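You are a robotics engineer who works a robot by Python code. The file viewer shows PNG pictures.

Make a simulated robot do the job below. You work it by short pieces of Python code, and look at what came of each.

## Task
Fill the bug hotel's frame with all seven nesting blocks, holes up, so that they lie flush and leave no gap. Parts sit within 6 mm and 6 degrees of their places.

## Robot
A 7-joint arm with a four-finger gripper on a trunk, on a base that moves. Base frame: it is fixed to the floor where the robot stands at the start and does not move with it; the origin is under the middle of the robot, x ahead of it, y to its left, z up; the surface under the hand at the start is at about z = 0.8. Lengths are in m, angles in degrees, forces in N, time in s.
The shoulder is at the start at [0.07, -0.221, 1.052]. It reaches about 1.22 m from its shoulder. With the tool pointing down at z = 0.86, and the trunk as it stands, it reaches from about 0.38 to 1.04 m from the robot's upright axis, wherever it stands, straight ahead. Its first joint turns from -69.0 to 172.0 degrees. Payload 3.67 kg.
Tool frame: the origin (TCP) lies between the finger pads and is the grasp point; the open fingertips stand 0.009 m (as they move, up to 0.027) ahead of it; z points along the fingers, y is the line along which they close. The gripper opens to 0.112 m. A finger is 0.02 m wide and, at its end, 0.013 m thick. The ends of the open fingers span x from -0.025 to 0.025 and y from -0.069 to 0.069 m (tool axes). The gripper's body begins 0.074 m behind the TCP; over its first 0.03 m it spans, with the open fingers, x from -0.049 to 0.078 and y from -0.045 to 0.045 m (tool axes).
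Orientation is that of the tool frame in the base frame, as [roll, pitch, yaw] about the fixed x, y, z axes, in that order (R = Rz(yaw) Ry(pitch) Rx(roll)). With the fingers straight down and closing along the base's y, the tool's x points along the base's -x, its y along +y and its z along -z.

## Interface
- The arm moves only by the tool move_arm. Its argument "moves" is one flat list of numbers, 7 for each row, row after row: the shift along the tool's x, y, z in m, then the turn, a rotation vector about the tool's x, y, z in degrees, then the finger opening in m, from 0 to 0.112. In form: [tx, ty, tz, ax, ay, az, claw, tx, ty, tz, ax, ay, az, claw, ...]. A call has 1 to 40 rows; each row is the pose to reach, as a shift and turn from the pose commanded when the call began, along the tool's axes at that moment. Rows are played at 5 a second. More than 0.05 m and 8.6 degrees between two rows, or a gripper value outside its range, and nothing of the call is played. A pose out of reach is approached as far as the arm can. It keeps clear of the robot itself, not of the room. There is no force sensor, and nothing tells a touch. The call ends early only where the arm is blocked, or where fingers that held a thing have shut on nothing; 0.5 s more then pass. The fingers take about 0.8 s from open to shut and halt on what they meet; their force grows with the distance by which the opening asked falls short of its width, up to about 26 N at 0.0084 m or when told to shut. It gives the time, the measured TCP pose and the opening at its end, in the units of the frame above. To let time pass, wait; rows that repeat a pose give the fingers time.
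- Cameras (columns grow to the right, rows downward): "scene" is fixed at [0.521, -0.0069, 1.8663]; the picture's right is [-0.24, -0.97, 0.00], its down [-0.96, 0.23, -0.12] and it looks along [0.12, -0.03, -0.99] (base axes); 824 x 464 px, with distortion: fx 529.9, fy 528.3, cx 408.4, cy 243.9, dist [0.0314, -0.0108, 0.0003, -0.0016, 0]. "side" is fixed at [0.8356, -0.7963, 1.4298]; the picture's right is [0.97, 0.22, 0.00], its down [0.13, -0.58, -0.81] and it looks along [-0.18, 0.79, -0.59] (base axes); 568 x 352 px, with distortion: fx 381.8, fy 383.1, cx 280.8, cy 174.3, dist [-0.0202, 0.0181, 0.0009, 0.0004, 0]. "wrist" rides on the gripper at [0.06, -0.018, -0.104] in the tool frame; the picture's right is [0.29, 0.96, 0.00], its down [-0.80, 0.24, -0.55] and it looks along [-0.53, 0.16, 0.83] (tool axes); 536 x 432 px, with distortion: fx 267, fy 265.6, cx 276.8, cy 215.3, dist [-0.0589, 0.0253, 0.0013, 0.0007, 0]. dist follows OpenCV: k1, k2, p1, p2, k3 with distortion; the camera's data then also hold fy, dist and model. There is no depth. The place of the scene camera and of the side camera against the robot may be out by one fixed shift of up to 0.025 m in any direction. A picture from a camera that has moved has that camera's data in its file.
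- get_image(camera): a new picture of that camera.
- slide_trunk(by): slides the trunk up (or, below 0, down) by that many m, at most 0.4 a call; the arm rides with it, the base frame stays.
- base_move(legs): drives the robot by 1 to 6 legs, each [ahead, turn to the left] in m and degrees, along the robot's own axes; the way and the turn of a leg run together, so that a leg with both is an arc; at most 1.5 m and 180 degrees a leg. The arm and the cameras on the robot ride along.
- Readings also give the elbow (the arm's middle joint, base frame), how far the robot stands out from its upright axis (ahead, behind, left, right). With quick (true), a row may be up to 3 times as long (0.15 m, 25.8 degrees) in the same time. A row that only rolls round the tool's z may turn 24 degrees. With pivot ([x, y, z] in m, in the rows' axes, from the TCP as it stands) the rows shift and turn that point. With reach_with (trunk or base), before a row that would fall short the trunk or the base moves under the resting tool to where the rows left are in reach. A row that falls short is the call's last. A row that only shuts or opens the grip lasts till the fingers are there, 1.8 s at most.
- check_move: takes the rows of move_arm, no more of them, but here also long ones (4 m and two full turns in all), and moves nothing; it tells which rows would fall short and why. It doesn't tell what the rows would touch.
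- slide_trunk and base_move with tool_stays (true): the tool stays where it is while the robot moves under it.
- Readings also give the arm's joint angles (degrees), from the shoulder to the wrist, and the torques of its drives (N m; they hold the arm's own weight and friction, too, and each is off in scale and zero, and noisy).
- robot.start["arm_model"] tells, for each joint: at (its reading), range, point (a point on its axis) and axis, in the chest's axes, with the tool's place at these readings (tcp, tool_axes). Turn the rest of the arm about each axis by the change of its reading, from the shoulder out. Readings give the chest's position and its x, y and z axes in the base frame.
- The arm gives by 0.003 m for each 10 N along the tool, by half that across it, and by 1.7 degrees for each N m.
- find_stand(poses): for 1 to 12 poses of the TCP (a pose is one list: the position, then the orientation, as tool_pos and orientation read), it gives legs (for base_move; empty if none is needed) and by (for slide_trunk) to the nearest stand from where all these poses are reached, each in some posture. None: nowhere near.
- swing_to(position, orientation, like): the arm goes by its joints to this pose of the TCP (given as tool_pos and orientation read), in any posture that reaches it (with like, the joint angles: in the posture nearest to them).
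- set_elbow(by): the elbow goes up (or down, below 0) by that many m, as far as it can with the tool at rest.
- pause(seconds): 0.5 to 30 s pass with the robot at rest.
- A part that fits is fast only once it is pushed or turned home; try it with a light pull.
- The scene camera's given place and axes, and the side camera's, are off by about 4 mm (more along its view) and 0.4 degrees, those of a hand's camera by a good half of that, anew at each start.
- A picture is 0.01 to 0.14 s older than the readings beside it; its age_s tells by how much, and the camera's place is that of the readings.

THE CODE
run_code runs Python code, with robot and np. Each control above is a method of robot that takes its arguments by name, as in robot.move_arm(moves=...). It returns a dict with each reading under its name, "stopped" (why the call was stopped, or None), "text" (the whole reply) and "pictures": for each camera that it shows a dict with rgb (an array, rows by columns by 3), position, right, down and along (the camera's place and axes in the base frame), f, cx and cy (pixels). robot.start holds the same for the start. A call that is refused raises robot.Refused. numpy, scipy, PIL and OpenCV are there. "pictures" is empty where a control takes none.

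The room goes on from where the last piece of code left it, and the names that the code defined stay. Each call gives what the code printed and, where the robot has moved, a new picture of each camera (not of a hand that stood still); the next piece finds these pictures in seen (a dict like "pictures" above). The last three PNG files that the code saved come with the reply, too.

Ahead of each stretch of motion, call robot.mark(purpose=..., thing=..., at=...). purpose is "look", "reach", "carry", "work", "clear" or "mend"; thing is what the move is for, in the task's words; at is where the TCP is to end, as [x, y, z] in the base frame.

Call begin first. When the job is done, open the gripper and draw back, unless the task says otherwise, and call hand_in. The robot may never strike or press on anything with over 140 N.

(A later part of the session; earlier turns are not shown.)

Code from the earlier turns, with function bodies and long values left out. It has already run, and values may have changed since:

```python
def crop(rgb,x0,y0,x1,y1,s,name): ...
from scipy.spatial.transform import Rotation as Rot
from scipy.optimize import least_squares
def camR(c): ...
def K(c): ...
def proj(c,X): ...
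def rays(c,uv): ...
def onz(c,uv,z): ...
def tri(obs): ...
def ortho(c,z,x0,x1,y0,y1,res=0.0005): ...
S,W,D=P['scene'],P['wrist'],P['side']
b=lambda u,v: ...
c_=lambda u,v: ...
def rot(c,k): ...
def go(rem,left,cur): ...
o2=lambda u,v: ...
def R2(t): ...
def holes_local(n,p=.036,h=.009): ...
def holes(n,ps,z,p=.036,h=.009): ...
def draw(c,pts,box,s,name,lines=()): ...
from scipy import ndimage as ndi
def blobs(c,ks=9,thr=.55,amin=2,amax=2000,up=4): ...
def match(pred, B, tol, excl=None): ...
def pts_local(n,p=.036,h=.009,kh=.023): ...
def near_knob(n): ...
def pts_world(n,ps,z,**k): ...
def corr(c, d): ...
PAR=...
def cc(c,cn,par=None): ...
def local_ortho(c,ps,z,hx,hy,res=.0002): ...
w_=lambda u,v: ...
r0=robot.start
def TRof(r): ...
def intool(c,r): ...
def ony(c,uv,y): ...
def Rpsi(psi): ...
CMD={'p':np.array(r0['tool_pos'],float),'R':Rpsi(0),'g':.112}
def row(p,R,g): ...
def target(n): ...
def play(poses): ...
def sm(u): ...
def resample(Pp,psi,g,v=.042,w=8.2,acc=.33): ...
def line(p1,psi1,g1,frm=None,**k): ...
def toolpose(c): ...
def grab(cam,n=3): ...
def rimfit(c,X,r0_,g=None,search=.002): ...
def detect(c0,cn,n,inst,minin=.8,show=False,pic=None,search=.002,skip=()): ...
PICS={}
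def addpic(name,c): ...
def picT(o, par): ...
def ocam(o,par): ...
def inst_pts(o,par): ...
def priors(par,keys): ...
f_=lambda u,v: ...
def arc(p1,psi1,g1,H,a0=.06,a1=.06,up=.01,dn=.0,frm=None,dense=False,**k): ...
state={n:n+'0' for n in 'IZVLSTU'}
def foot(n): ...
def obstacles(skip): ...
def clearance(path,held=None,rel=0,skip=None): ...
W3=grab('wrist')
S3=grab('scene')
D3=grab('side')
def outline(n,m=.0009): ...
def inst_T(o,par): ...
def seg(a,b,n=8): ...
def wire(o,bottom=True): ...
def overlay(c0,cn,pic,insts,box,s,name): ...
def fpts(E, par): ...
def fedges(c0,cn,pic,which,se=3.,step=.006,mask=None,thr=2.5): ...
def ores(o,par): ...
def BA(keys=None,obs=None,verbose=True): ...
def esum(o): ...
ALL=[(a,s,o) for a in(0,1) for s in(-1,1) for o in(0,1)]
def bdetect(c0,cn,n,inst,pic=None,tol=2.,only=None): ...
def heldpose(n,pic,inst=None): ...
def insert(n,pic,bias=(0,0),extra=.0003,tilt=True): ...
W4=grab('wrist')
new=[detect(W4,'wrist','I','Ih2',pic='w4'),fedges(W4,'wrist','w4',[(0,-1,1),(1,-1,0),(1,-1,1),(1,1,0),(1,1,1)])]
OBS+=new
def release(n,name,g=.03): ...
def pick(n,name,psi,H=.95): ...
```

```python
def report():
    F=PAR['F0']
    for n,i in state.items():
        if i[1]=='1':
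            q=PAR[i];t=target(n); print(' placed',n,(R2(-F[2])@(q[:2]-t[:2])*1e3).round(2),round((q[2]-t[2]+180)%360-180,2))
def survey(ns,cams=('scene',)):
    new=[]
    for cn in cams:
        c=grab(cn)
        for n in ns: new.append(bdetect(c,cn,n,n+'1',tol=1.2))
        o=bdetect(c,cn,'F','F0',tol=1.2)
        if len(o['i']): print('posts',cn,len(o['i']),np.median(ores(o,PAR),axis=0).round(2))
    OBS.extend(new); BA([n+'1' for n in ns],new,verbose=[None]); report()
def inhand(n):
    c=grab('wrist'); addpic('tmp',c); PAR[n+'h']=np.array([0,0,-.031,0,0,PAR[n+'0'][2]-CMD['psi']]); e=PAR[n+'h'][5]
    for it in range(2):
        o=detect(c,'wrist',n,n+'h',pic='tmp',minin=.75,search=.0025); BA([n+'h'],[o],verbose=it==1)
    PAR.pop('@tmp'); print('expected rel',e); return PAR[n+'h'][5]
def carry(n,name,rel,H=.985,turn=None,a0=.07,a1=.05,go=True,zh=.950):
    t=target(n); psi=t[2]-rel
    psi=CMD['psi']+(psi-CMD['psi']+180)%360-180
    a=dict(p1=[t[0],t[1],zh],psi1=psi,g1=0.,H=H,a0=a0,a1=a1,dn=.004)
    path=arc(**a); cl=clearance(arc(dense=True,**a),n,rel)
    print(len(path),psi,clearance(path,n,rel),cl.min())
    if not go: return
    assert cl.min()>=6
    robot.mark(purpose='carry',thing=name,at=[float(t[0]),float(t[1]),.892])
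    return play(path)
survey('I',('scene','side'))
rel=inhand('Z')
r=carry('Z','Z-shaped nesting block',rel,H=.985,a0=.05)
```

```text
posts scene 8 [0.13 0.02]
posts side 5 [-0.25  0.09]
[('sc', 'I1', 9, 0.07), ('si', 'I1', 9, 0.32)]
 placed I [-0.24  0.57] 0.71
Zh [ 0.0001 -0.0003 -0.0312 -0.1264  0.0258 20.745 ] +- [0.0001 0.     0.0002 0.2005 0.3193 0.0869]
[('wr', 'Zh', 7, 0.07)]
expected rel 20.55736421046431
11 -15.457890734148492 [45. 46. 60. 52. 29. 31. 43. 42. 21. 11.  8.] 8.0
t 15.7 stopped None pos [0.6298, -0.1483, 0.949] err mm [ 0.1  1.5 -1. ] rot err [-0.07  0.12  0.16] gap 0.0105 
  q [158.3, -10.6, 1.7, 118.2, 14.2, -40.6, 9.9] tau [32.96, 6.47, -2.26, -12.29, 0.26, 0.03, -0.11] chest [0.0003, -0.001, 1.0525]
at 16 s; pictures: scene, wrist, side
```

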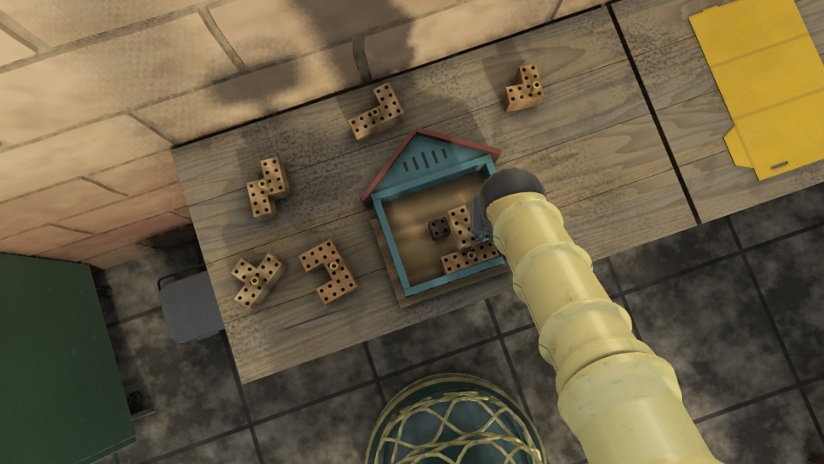

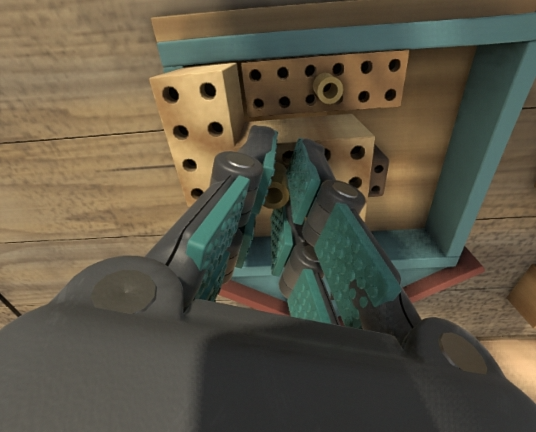

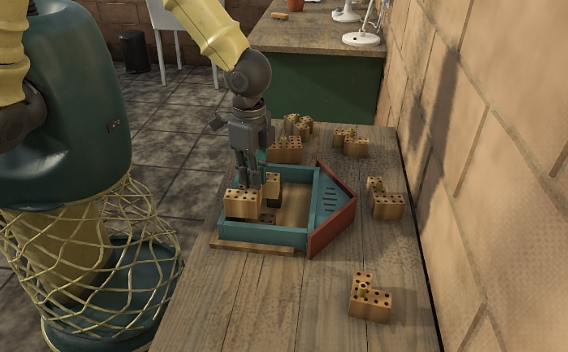

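```python
def hover(n,pic,edges=ALL,full=True):
    c=grab('wrist'); addpic(pic,c); Tp,TR=toolpose(c); print('tool-cmd',((Tp-CMD['p'])*1e3).round(1),Rot.from_matrix(TR@CMD['R'].T).as_rotvec(degrees=True).round(2))
    others=[i for m,i in state.items() if m!=n]+['F0']
    for it in range(2):
        new=[detect(c,'wrist',n,n+'h',pic=pic,search=.0025)]+[detect(c,'wrist',i[0],i,pic=pic) for i in others]+[fedges(c,'wrist',pic,edges,se=2.5)]
        BA([n+'h','@'+pic],new,verbose=False)
    cs={}
    for cn in('scene','side'):
        cs[cn]=grab(cn); o=detect(cs[cn],cn,n,n+'h',pic=pic,minin=.85); o['w']=1. if cn=='scene' else .6; new.append(o)
    new=[o for o in new if len(o['i'])]
    OBS.extend(new); BA(verbose=['wrist','g','F0','fd',n+'h','@'+pic])
    for o in new:
        if 'E' in o: print(esum(o))
    heldpose(n,pic); report()
    overlay(c,'wrist',pic,[n+'h']+others,(0,0,536,380),3,'a.png')
    return cs
cs=hover('Z','w5'); print(cs['scene']['position'],cs['side']['position'])
```

```text
tool-cmd [-0.1  2.6  0.3] [-0.16  0.17  0.09]
wrist [ 0.002   0.0003  0.0006 -0.2152 -0.0644 -0.2509] +- [0.0004 0.0011 0.0017 0.0439 0.058  0.0734]
g [0.8502 0.8604 0.0361 0.009  0.0243] +- [0.0021 0.0021 0.0001 0.     0.0001]
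F0 [ 0.6605 -0.0923  5.3091] +- [0.0004 0.0005 0.0838]
fd [ 0.0006  0.0142 -0.0005] +- [0.0001 0.0001 0.0001]
Zh [ 0.     -0.0002 -0.0311  0.2896 -0.0477 21.5316] +- [0.0002 0.0003 0.002  0.3674 0.4197 0.1398]
@w5 [-0.0007 -0.0008  0.0004  0.0333 -0.0211  0.0634] +- [0.0003 0.0003 0.0003 0.0473 0.0472 0.0395]
[('wr', 'Ih2', 4, 0.02), ('wr', 'F0e', 70, 0.26), ('sc', 'I1', 9, 0.08), ('si', 'I1', 9, 0.31), ('wr', 'Zh', 6, 0.03), ('wr', 'I1', 9, 0.17), ('wr', 'F0', 1, 0.11), ('wr', 'F0e', 119, 0.21), ('sc', 'Zh', 3, 0.08), ('si', 'Zh', 1, 0.14)]
[((0, -1, 0), 13, -0.31), ((0, -1, 1), 32, -0.09), ((0, 1, 0), 12, 0.02), ((0, 1, 1), 14, 0.17), ((1, 1, 0), 29, 0.0), ((1, 1, 1), 19, -0.05)]
Z top off mm [-0.66  1.32] bottom off [-0.67  1.44] yaw off 0.92 tilt x,y 0.14 0.02 top above flush mm 59.2
 placed I [-0.23  0.52] 0.52
[ 0.521  -0.0069  1.8663] [ 0.8356 -0.7963  1.4298]
at 16 s; pictures: a.png
```

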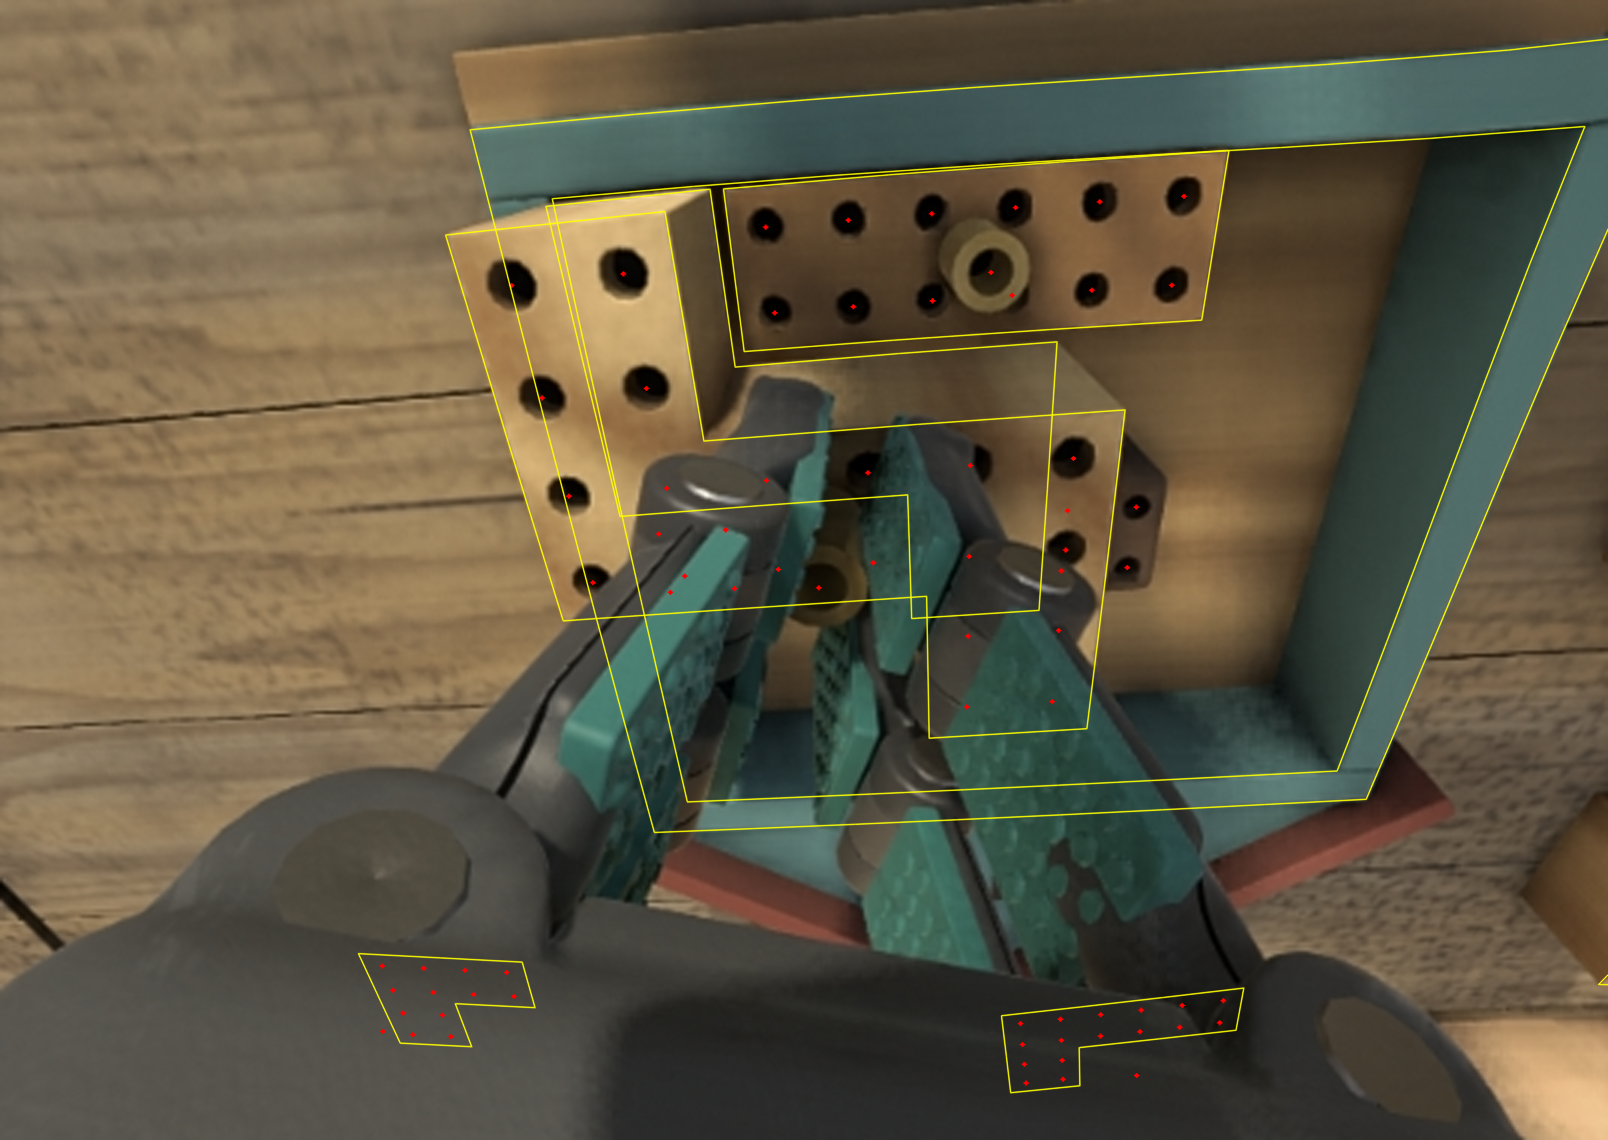

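```python
_ip,_iT=inst_pts,inst_T
def inst_pts(o,par):
    X=_ip(o,{**par,'g':par['g'][:5]})
    if o['inst'][1]=='1': X=X+[0,0,par['g'][5]]
    return X
def inst_T(o,par):
    R,t=_iT(o,par)
    return R,(t+[0,0,par['g'][5]] if o['inst'][1]=='1' else t)
PAR['g']=np.r_[PAR['g'],0.]
def correction(n,pic,bias=(0,0),tilt=0.,yb=0.,inst=None):
    R,t=heldpose(n,pic,inst); tg=target(n); F=PAR['F0']
    tt=np.array([*(tg[:2]+R2(F[2])@np.array(bias)),PAR['g'][1]+PAR['g'][5]])
    rv=Rot.from_matrix(Rot.from_euler('z',tg[2]+yb,degrees=True).as_matrix()@R.T).as_rotvec(); rv[:2]*=tilt
    dR=Rot.from_rotvec(rv).as_matrix(); tcp=toolpose(PICS[pic])[0]+PAR['@'+pic][:3]
    d=(tt+[0,0,-.04])-(tcp+dR@(t+R@[0,0,-.04]-tcp))
    print('corr',(d*1e3).round(2),np.degrees(rv).round(2),'tool dev',((tcp-CMD['p'])*1e3).round(2))
    return d,dR
d,dR=correction('Z','w5')
p1=CMD['p']+[d[0]*.6,d[1]*.6,0]; R1=dR@CMD['R']
r=play([(p1-[0,0,.004],R1,0.),(p1-[0,0,.0065],R1,0.)])
cs=hover('Z','w6'); d,dR=correction('Z','w6')
```

```text
Z top off mm [-0.66  1.32] bottom off [-0.67  1.44] yaw off 0.92 tilt x,y 0.14 0.02 top above flush mm 59.2
corr [  0.8   -1.35 -59.24] [-0.   -0.   -0.92] tool dev [-0.8   1.77  0.73]
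t 16.3 stopped None pos [0.63, -0.15, 0.9422] err mm [-0.2  0.6 -1.3] rot err [-0.04  0.22 -0.02] gap 0.0105 
  q [157.7, -10.7, 1.5, 118.3, 14.6, -39.9, 10.4] tau [33.13, 6.91, -3.04, -11.58, 0.11, 0.22, 0.02] chest [0.0002, -0.0009, 1.0525]
tool-cmd [-0.4  1.5 -0.5] [-0.06  0.2  -0.02]
wrist [ 0.002   0.0002  0.0006 -0.2359 -0.0776 -0.257 ] +- [0.0004 0.0011 0.0017 0.0398 0.0551 0.071 ]
g [ 0.8501  0.8603  0.0361  0.009   0.0243 -0.0002] +- [0.002  0.002  0.0001 0.     0.0001 0.0002]
F0 [ 0.6606 -0.0922  5.31  ] +- [0.0004 0.0004 0.0814]
fd [ 0.0005  0.0143 -0.0006] +- [0.0001 0.0001 0.0001]
Zh [ 0.     -0.0002 -0.0312 -0.0563 -0.0023 21.4496] +- [0.0002 0.0003 0.002  0.1955 0.2766 0.1061]
@w6 [-0.0001 -0.0002  0.0003 -0.0381 -0.021   0.0364] +- [0.0002 0.0002 0.0002 0.0451 0.0456 0.0367]
[('wr', 'Zh', 6, 0.06), ('wr', 'I1', 9, 0.16), ('wr', 'F0', 1, 0.05), ('wr', 'F0e', 119, 0.19), ('sc', 'Zh', 3, 0.1), ('si', 'Zh', 1, 0.08), ('wr', 'Zh', 7, 0.08), ('wr', 'I1', 12, 0.17), ('wr', 'F0', 1, 0.02), ('wr', 'F0e', 112, 0.64)]
[((0, -1, 0), 13, -1.73), ((0, -1, 1), 30, -0.23), ((0, 1, 0), 12, -0.02), ((0, 1, 1), 15, 0.07), ((1, 1, 0), 26, 0.01), ((1, 1, 1), 16, 0.04)]
Z top off mm [-0.12 -0.01] bottom off [-0.3  -0.13] yaw off -0.23 tilt x,y -0.15 0.19 top above flush mm 51.8
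 placed I [-0.3   0.59] 0.47
Z top off mm [-0.12 -0.01] bottom off [-0.3  -0.13] yaw off -0.23 tilt x,y -0.15 0.19 top above flush mm 51.8
corr [  0.26   0.13 -51.94] [ 0.   -0.    0.23] tool dev [-0.54  1.32 -0.19]
at 16 s; pictures: scene, wrist, side, a.png
```

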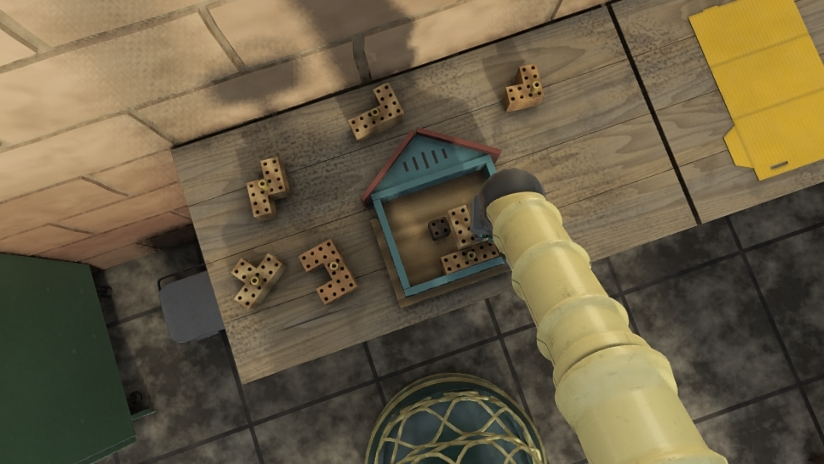

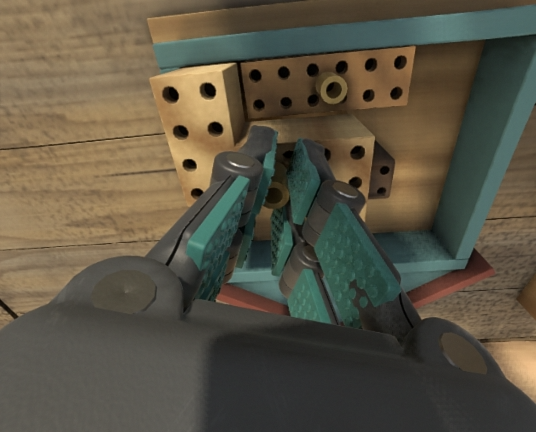

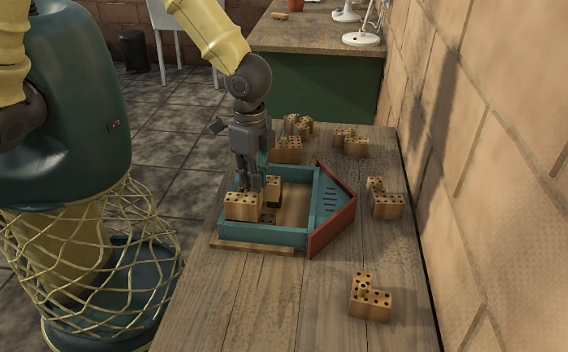

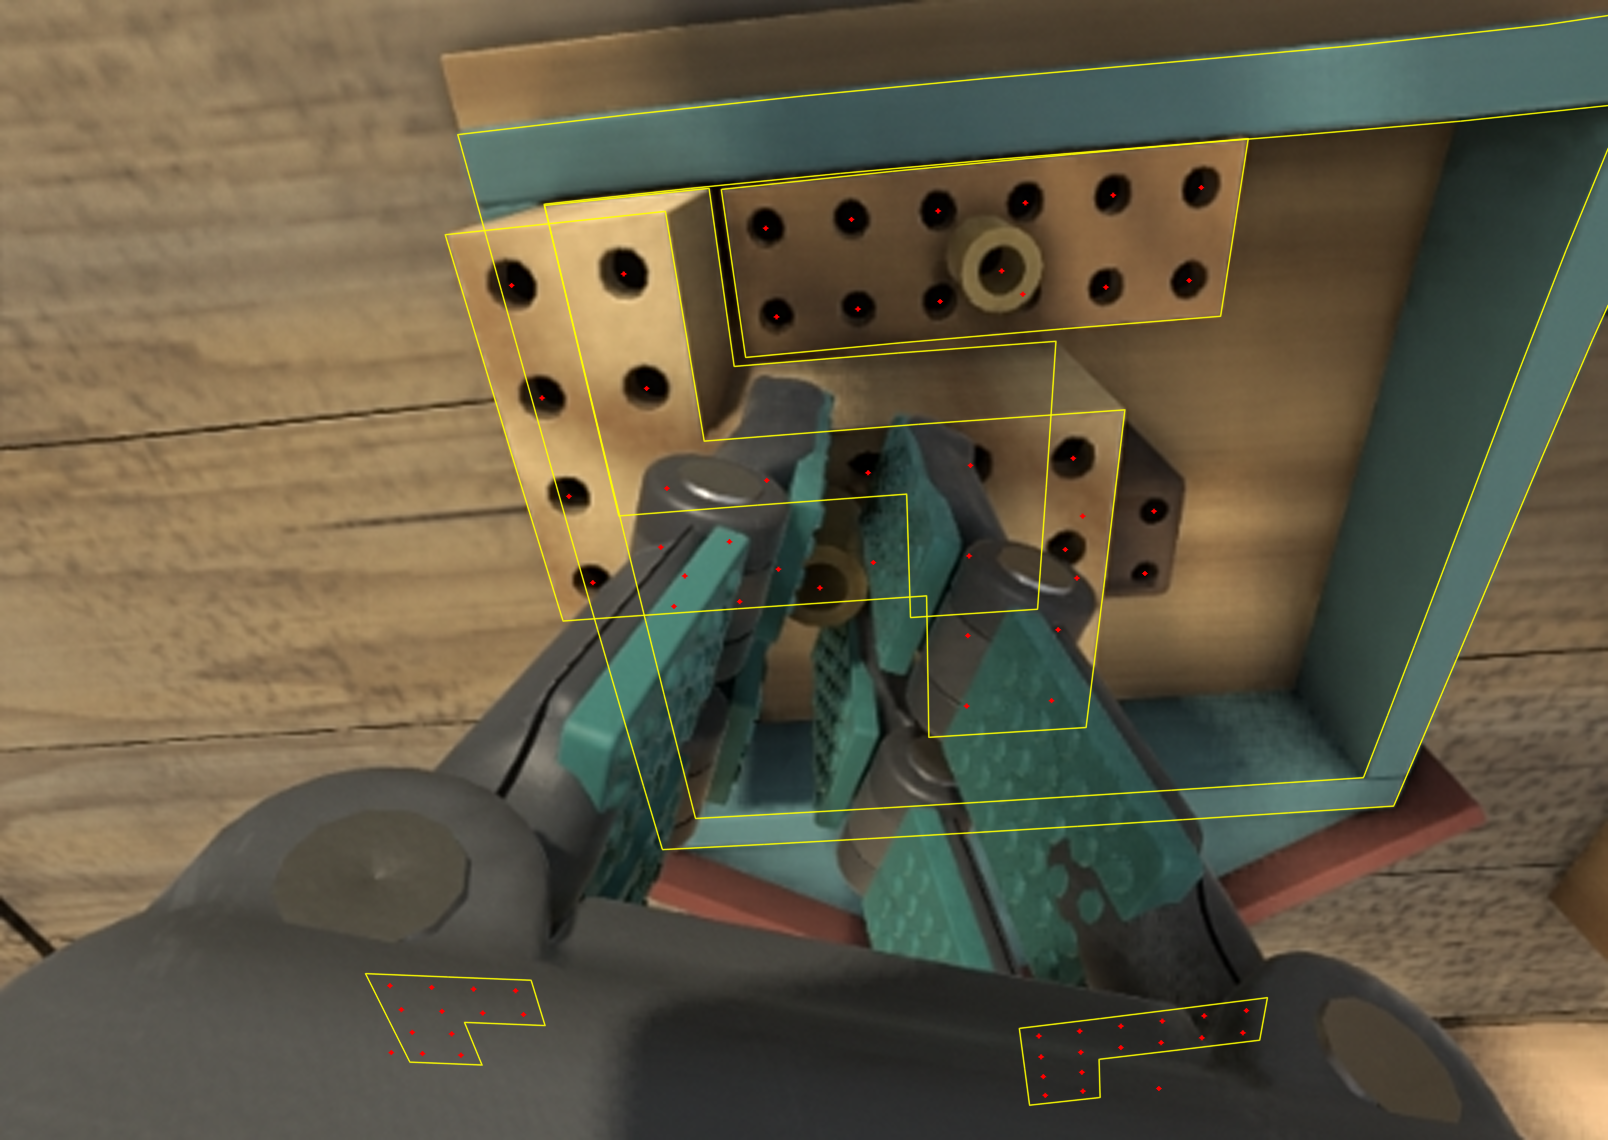

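```python
def prune():
    for o in OBS:
        if 'E' in o:
            k=np.abs(ores(o,PAR))<.7; o.update(E=o['E'][k],uv=o['uv'][k],N=o['N'][k],i=np.arange(k.sum()))
prune()
def lower(d,dR,extra=.0007):
    dz=-d[2]+extra; p1=CMD['p']+[d[0],d[1],0]; R1=dR@CMD['R']
    return play([(p1-[0,0,z],R1,0.) for z in[.003,.008,.016,.027,dz-.014,dz-.006,dz-.0015,dz]])
def seated(n,pic):
    c=grab('wrist'); addpic(pic,c); PAR[n+'h2']=PAR[n+'h'].copy(); others=[i for m,i in state.items() if m!=n]+['F0']
    for it in range(2):
        new=[detect(c,'wrist',n,n+'h2',pic=pic)]+[detect(c,'wrist',i[0],i,pic=pic) for i in others]+[fedges(c,'wrist',pic,[e for e in ALL if e[2]],se=2.5)]
        BA([n+'h2','@'+pic],new,verbose=it==1)
    heldpose(n,pic,n+'h2'); print('tool dev',((toolpose(c)[0]+PAR['@'+pic][:3]-CMD['p'])*1e3).round(2))
    PAR.pop(n+'h2');PAR.pop('@'+pic)
r=lower(d+[0,.0002,0],dR); seated('Z','w7')
```

```text
t 18.1 stopped None pos [0.6312, -0.15, 0.8907] err mm [ 0.8  0.3 -0.2] rot err [-0.    0.   -0.25] gap 0.0105 
  q [153.0, -10.3, 1.9, 119.5, 15.1, -33.9, 10.1] tau [33.87, 4.79, -2.47, -9.87, 0.11, -0.13, -0.07] chest [0.0001, -0.0008, 1.0526]
Zh2 [ 0.     -0.0002 -0.0312  0.0021 -0.0287 21.4629] +- [0.0001 0.     0.0002 0.2027 0.3169 0.0874]
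@w7 [-0.0005  0.0003 -0.0007 -0.0495  0.0559 -0.0821] +- [0.     0.     0.0001 0.0425 0.045  0.0277]
[('wr', 'Zh2', 7, 0.06), ('wr', 'I1', 11, 0.15), ('wr', 'F0', 2, 0.05), ('wr', 'F0e', 35, 0.24)]
Z top off mm [0.33 0.13] bottom off [0.22 0.03] yaw off -0.2 tilt x,y -0.13 0.11 top above flush mm -0.2
tool dev [-0.38  1.2   0.45]
at 18 s; pictures: scene, wrist, side
```

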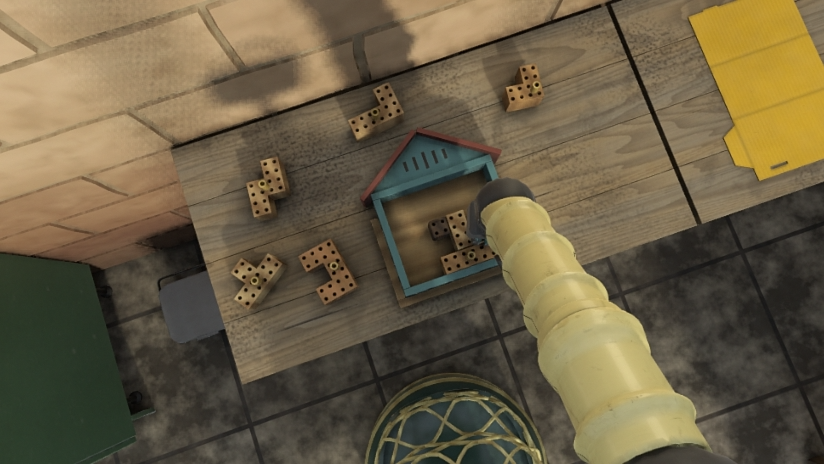

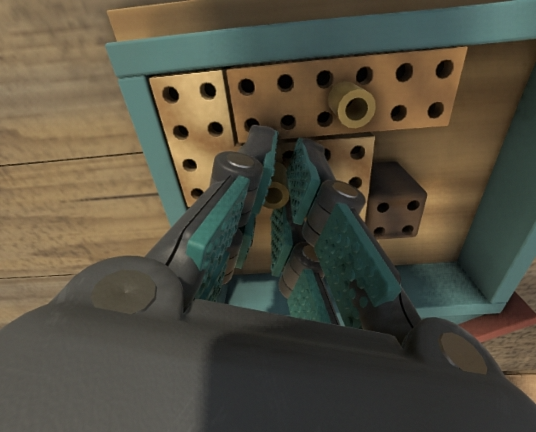

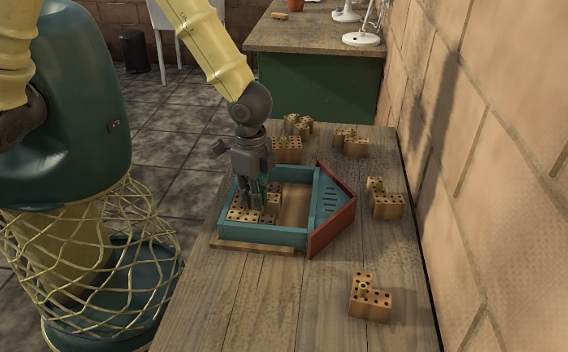

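```python
q=PAR['S0']
print(robot.check_move(moves=[float(x) for x in row([*q[:2],.95],Rpsi(35),.03)+row([*q[:2],.88],Rpsi(35),.03)])['text'])
DEV=np.array([-.0002,.0007,.0004])
def pick(n,name,psi,H=.95):
    q=PAR[n+'0']; G=np.array([q[0],q[1],PAR['g'][0]+.0312])-DEV
    path=arc(G+[0,0,.004],psi,.036,H,a0=.06,a1=.07,up=.022,dn=.028)+[(G,psi,.036)]
    print(len(path),clearance(path,skip=n))
    robot.mark(purpose='reach',thing=name,at=[float(x) for x in G])
    r=play(path)
    assert r['stopped'] is None and np.linalg.norm(np.array(r['tool_pos'])-G-DEV)<.004
    return play([(G,psi,0.)])
release('Z','Z-shaped nesting block')
r=pick('S','S-shaped nesting block',35.)
survey('Z'); rel=inhand('S'); carry('S','S-shaped nesting block',rel,go=False)
```

```text
every row is in reach
t 18.9 stopped None pos [0.632, -0.1494, 0.89] err mm [ 1.6  0.9 -0.9] rot err [ 0.03  0.1  -0.25] gap 0.03 
  q [152.9, -10.4, 1.9, 119.3, 15.1, -33.9, 10.1] tau [34.83, 5.74, -2.3, -9.99, 0.2, 0.05, -0.04] chest [0.0002, -0.0008, 1.0525]
16 [  7.  19.  37.  54.  63.  54.  47.  47.  47.  65.  99. 107.  98.  92.  90.  90.]
t 22.6 stopped None pos [0.8192, 0.2344, 0.8796] err mm [ 0.1  0.6 -1.3] rot err [-0. -0. -0.] gap 0.036 
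  q [123.6, -15.2, 35.9, 66.1, -25.0, -61.4, 10.2] tau [50.71, 13.43, 6.82, -14.0, 0.29, 0.2, -0.01] chest [0.0002, -0.0007, 1.0526]
t 23.1 stopped None pos [0.8194, 0.2351, 0.8814] err mm [0.3 1.3 0.5] rot err [-0. -0. -0.] gap 0.0106 
  q [123.6, -15.2, 35.8, 66.0, -25.0, -61.4, 10.1] tau [50.51, 12.58, 7.72, -14.12, 0.27, 0.1, -0.1] chest [0.0003, -0.0006, 1.0526]
posts scene 6 [0.12 0.05]
[('sc', 'Z1', 16, 0.16)]
 placed I [-0.3   0.59] 0.47
 placed Z [0.18 0.17] -0.28
Sh [ -0.0001  -0.0001  -0.0306   0.2036   0.2832 -32.9316] +- [0.0001 0.0001 0.0002 0.4145 0.5825 0.1662]
[('wr', 'Sh', 4, 0.04)]
expected rel -34.15142458637904
15 38.24159433176794 [74. 73. 74. 86. 67. 37. 28. 28. 28. 34. 44. 39. 19. 11.  9.] 9.0
at 23 s; pictures: scene, wrist, side
```

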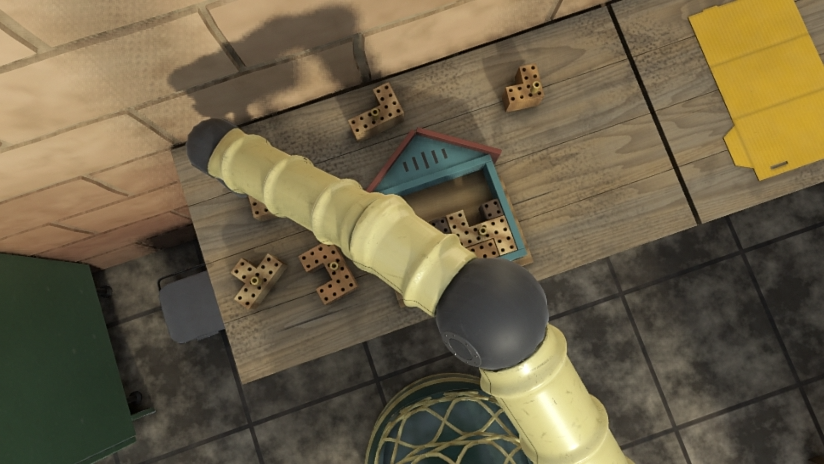

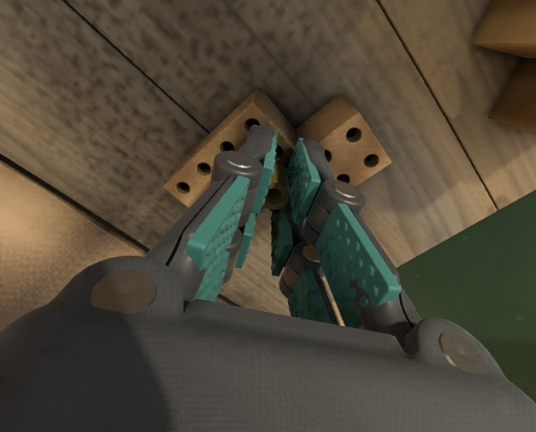

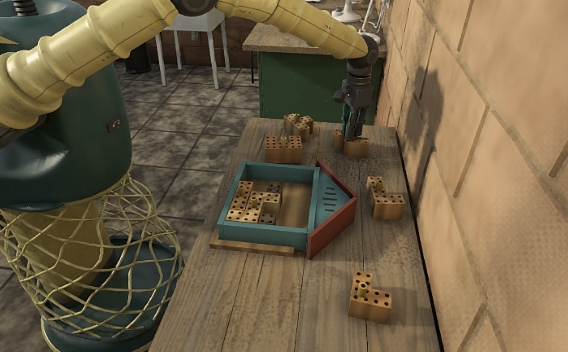

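```python
def carry(n,name,rel,H=.985,psi_near=None,a0=.07,a1=.05,go=True,zh=.949,dn=.004):
    t=target(n); psi=t[2]-rel; pn=CMD['psi'] if psi_near is None else psi_near
    psi=pn+(psi-pn+180)%360-180
    a=dict(p1=[t[0]-DEV[0],t[1]-DEV[1],zh],psi1=psi,g1=0.,H=H,a0=a0,a1=a1,dn=dn)
    path=arc(**a); cl=clearance(arc(dense=True,**a),n,rel)
    print(len(path),psi,clearance(path,n,rel),cl.min())
    if not go:
        print(robot.check_move(moves=[float(x) for p,s,g in path for x in row(p,Rpsi(s),g)])['text']); return
    assert cl.min()>=5
    robot.mark(purpose='carry',thing=name,at=[float(t[0]),float(t[1]),.891])
    return play(path)
r=carry('S','S-shaped nesting block',rel)
cs=hover('S','w8'); prune(); d,dR=correction('S','w8')
```

```text
15 38.24159433176794 [74. 73. 74. 86. 67. 37. 28. 28. 28. 34. 44. 38. 19. 11.  8.] 8.0
t 26.6 stopped None pos [0.7042, -0.1615, 0.9488] err mm [ 0.8 -0.  -0.2] rot err [-0.02 -0.14  0.06] gap 0.01 
  q [146.4, 18.7, 23.5, 108.1, -36.7, -51.2, -2.3] tau [39.72, -4.56, 9.97, -11.12, 0.22, 0.28, 0.01] chest [0.0001, -0.001, 1.0523]
tool-cmd [-0.7  1.8  0.6] [ 0.05 -0.12  0.12]
wrist [ 0.002   0.0003  0.0007 -0.1788 -0.0739 -0.2803] +- [0.0003 0.0011 0.0017 0.0364 0.0503 0.0661]
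g [0.8499 0.8602 0.0361 0.009  0.0243 0.0002] +- [0.002  0.002  0.     0.     0.0001 0.0001]
F0 [ 0.6604 -0.0922  5.3152] +- [0.0003 0.0003 0.0752]
fd [ 0.0006  0.0144 -0.0006] +- [0.0001 0.0001 0.0001]
Sh [ -0.0001  -0.0002  -0.0305  -0.0243   0.08   -32.4088] +- [0.0002 0.0003 0.002  0.3822 0.5618 0.1597]
@w8 [ 0.0003 -0.0003 -0.0003 -0.1122 -0.0015 -0.0209] +- [0.0003 0.0003 0.0002 0.0427 0.0459 0.0304]
[('wr', 'F0', 1, 0.06), ('wr', 'F0e', 98, 0.19), ('sc', 'Z1', 16, 0.17), ('wr', 'Sh', 4, 0.08), ('wr', 'I1', 12, 0.11), ('wr', 'Z1', 13, 0.07), ('wr', 'U0', 12, 0.07), ('wr', 'F0', 6, 0.12), ('wr', 'F0e', 108, 0.59), ('sc', 'Sh', 1, 0.05)]
[((0, -1, 0), 20, -0.87), ((0, -1, 1), 19, -0.24), ((0, 1, 0), 4, 0.74), ((0, 1, 1), 4, 0.11), ((1, -1, 0), 12, 0.14), ((1, -1, 1), 11, 0.02), ((1, 1, 0), 19, 0.12), ((1, 1, 1), 19, -0.1)]
S top off mm [0.1  0.48] bottom off [0.16 0.36] yaw off 0.61 tilt x,y -0.14 -0.07 top above flush mm 58.6
 placed I [-0.37  0.48] 0.53
 placed Z [-0.04  0.1 ] -0.13
S top off mm [0.1  0.48] bottom off [0.16 0.36] yaw off 0.61 tilt x,y -0.14 -0.07 top above flush mm 58.6
corr [ -0.11  -0.39 -58.41] [ 0.    0.   -0.61] tool dev [-0.45  1.51  0.36]
at 27 s; pictures: scene, wrist, side, a.png
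```

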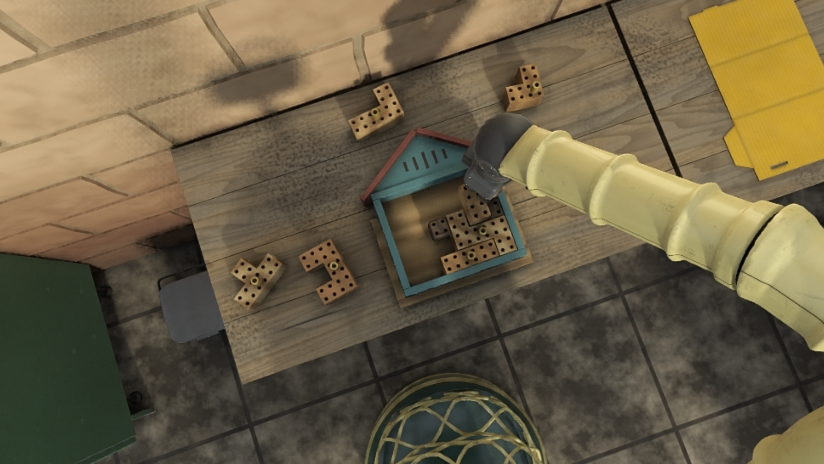

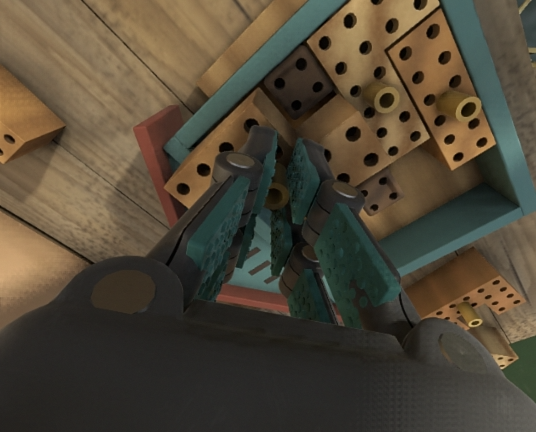

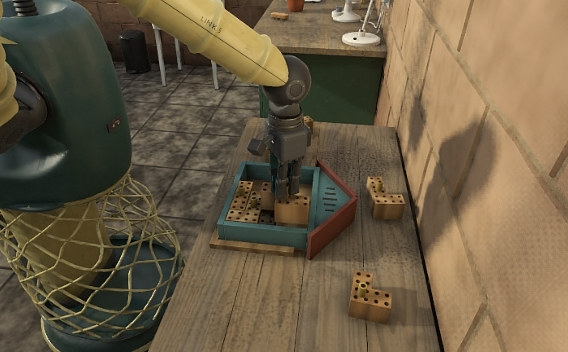

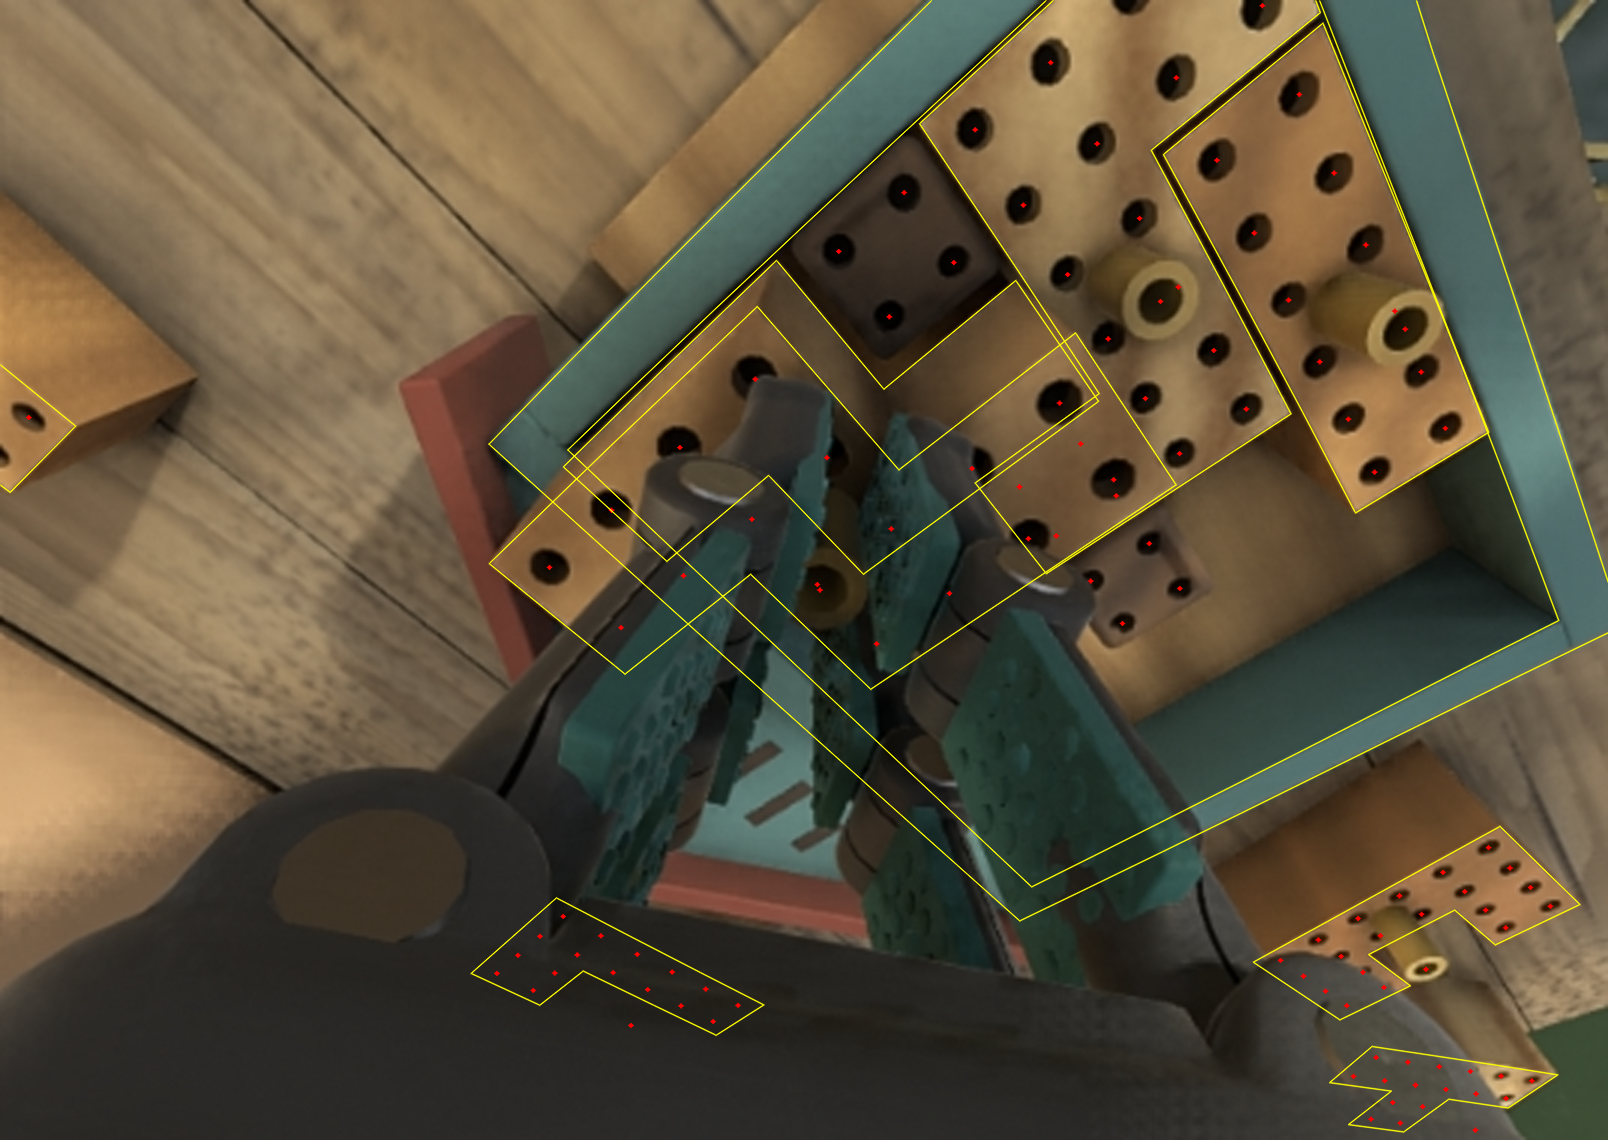

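```python
def lower(d,dR,extra=.0006,k=.7):
    dz=-d[2]+extra; p1=CMD['p']+[d[0]*k,d[1]*k,0]; R1=dR@CMD['R']
    return play([(p1-[0,0,z],R1,0.) for z in[.003,.007,.012,.020,.031,dz-.015,dz-.006,dz-.0015,dz]])
r=lower(d,dR); seated('S','w9')
```

```text
t 28.8 stopped None pos [0.7041, -0.1626, 0.8906] err mm [ 0.8 -0.9  0.6] rot err [0.08 0.06 0.17] gap 0.01 
  q [142.5, 17.0, 21.5, 109.2, -38.1, -45.2, -0.9] tau [40.06, -3.95, 9.61, -10.84, 0.39, 0.26, -0.04] chest [0.0001, -0.0009, 1.0523]
Sh2 [ -0.0001  -0.0002  -0.0305   0.0551   0.0922 -32.3687] +- [0.0001 0.0001 0.0002 0.4206 0.5743 0.1679]
@w9 [-0.0007  0.0005 -0.0005 -0.111   0.0335 -0.0203] +- [0.     0.     0.0001 0.0232 0.0352 0.0171]
[('wr', 'Sh2', 4, 0.07), ('wr', 'I1', 8, 0.14), ('wr', 'Z1', 14, 0.11), ('wr', 'U0', 2, 0.12), ('wr', 'F0', 8, 0.16), ('wr', 'F0e', 41, 0.29)]
S top off mm [ 0.15 -0.22] bottom off [ 0.13 -0.31] yaw off 0.06 tilt x,y -0.11 0.01 top above flush mm 0.3
tool dev [-0.27  1.14  1.08]
at 29 s; pictures: scene, wrist, side
```

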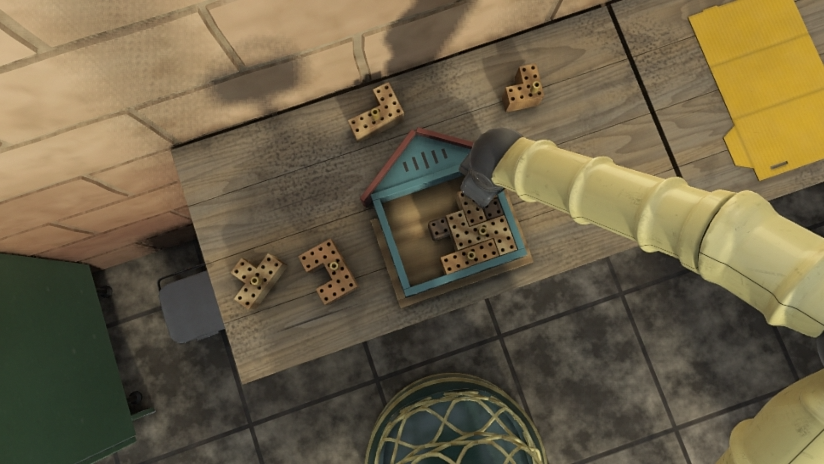

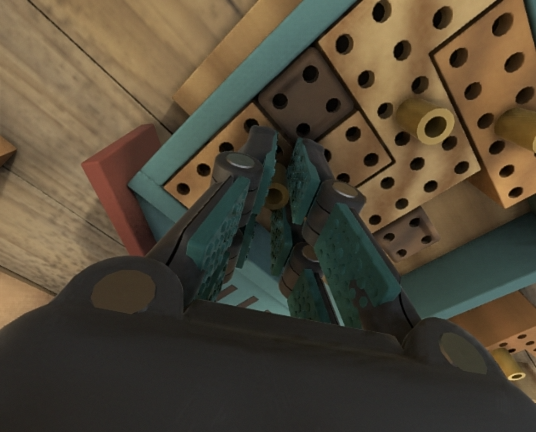

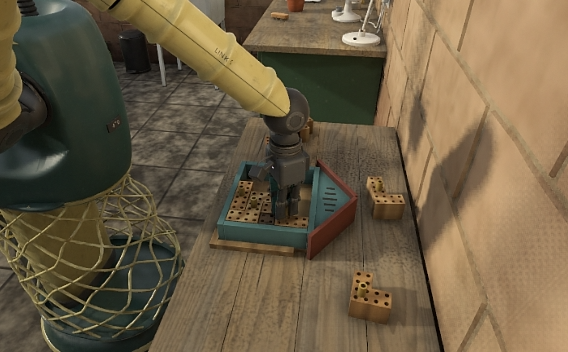

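```python
Sc,Dc=cc(S,'scene'),cc(D,'side')
g1=lambda u,v:((u+.5)/5-.5+620,(v+.5)/5-.5+40); g2=lambda u,v:((u+.5)/5-.5+60,(v+.5)/5-.5)
print('box',ony(Sc,[g1(510,312)],-.378)-r0['tool_pos'],ony(Dc,[g2(712,320)],-.416)-r0['tool_pos'])
print('wrist ball',ony(Dc,[(216,168),(160,168)],-.396)-[.614,-.396,.882])
print('wall',onz(Sc,[(175,148),(360,85),(590,8)],.8))
q=PAR['L0'];print(q)
print(robot.check_move(moves=[float(x) for x in row([*q[:2],.95],Rpsi(10),.03)+row([*q[:2],.88],Rpsi(10),.03)])['text'])
```

```text
box [[0.04646561 0.0189     0.12192239]] [[ 0.05252527 -0.0191      0.12419817]]
wrist ball [[ 0.04775039  0.          0.25881065]
 [-0.03632545  0.          0.24497259]]
wall [[ 0.95568497  0.40774111  0.8       ]
 [ 0.9983252   0.0076062   0.8       ]
 [ 1.04638454 -0.50565911  0.8       ]]
[ 0.90593871 -0.00692283 12.40883257]
every row is in reach
at 29 s; pictures: scene, wrist, side
```

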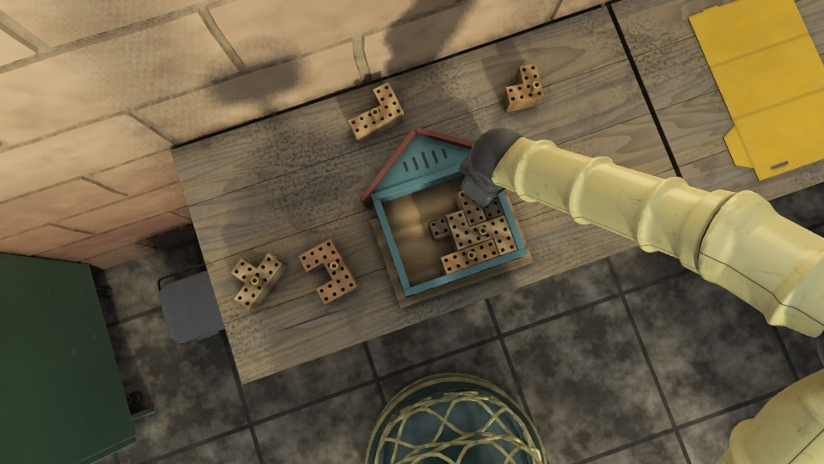

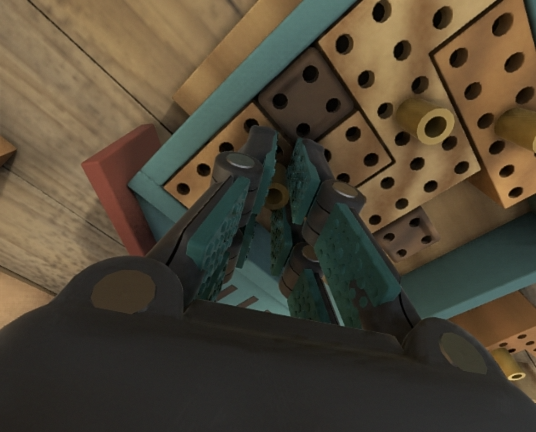

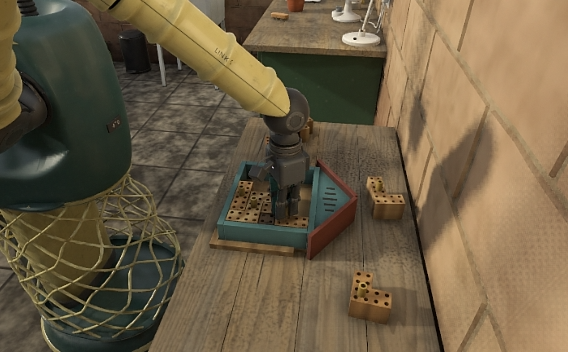

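```python
DEV=np.array([-.0002,.001,.0004])
release('S','S-shaped nesting block')
r=pick('L','L-shaped nesting block',8.)
survey('S'); rel=inhand('L'); carry('L','L-shaped nesting block',rel,go=False,a0=.04,H=.99)
```

```text
t 29.4 stopped None pos [0.7041, -0.1613, 0.8893] err mm [ 0.8  0.4 -0.7] rot err [0.08 0.06 0.17] gap 0.0294 
  q [142.5, 16.9, 21.5, 109.3, -38.1, -45.1, -0.8] tau [41.21, -3.99, 9.24, -9.72, 0.2, 0.2, -0.13] chest [0.0002, -0.001, 1.0523]
12 [ 7. 19. 38. 48. 47. 47. 46. 45. 44. 42. 42. 42.]
t 32.4 stopped None pos [0.9062, -0.0072, 0.8806] err mm [ 0.1  0.7 -0.1] rot err [ 0.11 -0.09 -0.1 ] gap 0.0356 
  q [124.3, -1.3, 24.7, 69.3, -22.7, -59.3, 19.6] tau [53.94, 4.86, 6.12, -13.73, 0.12, 0.17, -0.04] chest [0.0002, -0.0008, 1.052]
t 33.2 stopped None pos [0.9064, -0.0074, 0.8802] err mm [ 0.3  0.5 -0.5] rot err [ 0.11 -0.09 -0.1 ] gap 0.0105 
  q [124.2, -1.3, 24.7, 69.3, -22.7, -59.3, 19.6] tau [53.97, 5.04, 6.72, -13.92, 0.09, 0.09, -0.06] chest [0.0003, -0.0008, 1.052]
posts scene 8 [ 0.09 -0.02]
[('sc', 'S1', 7, 0.08)]
 placed I [-0.37  0.48] 0.53
 placed Z [-0.04  0.1 ] -0.13
 placed S [0.44 0.42] 0.16
Lh [-0.0001 -0.0002 -0.0299 -0.1348  0.21    3.0566] +- [0.0001 0.0001 0.0002 0.5238 0.4567 0.207 ]
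[('wr', 'Lh', 4, 0.07)]
expected rel 4.408832573841265
17 -87.74139190843817 [46. 44. 36. 33. 33. 33. 33. 33. 33. 33. 34. 39. 49. 45. 37. 19.  8.] 8.0
every row is in reach
at 33 s; pictures: scene, wrist, side
```

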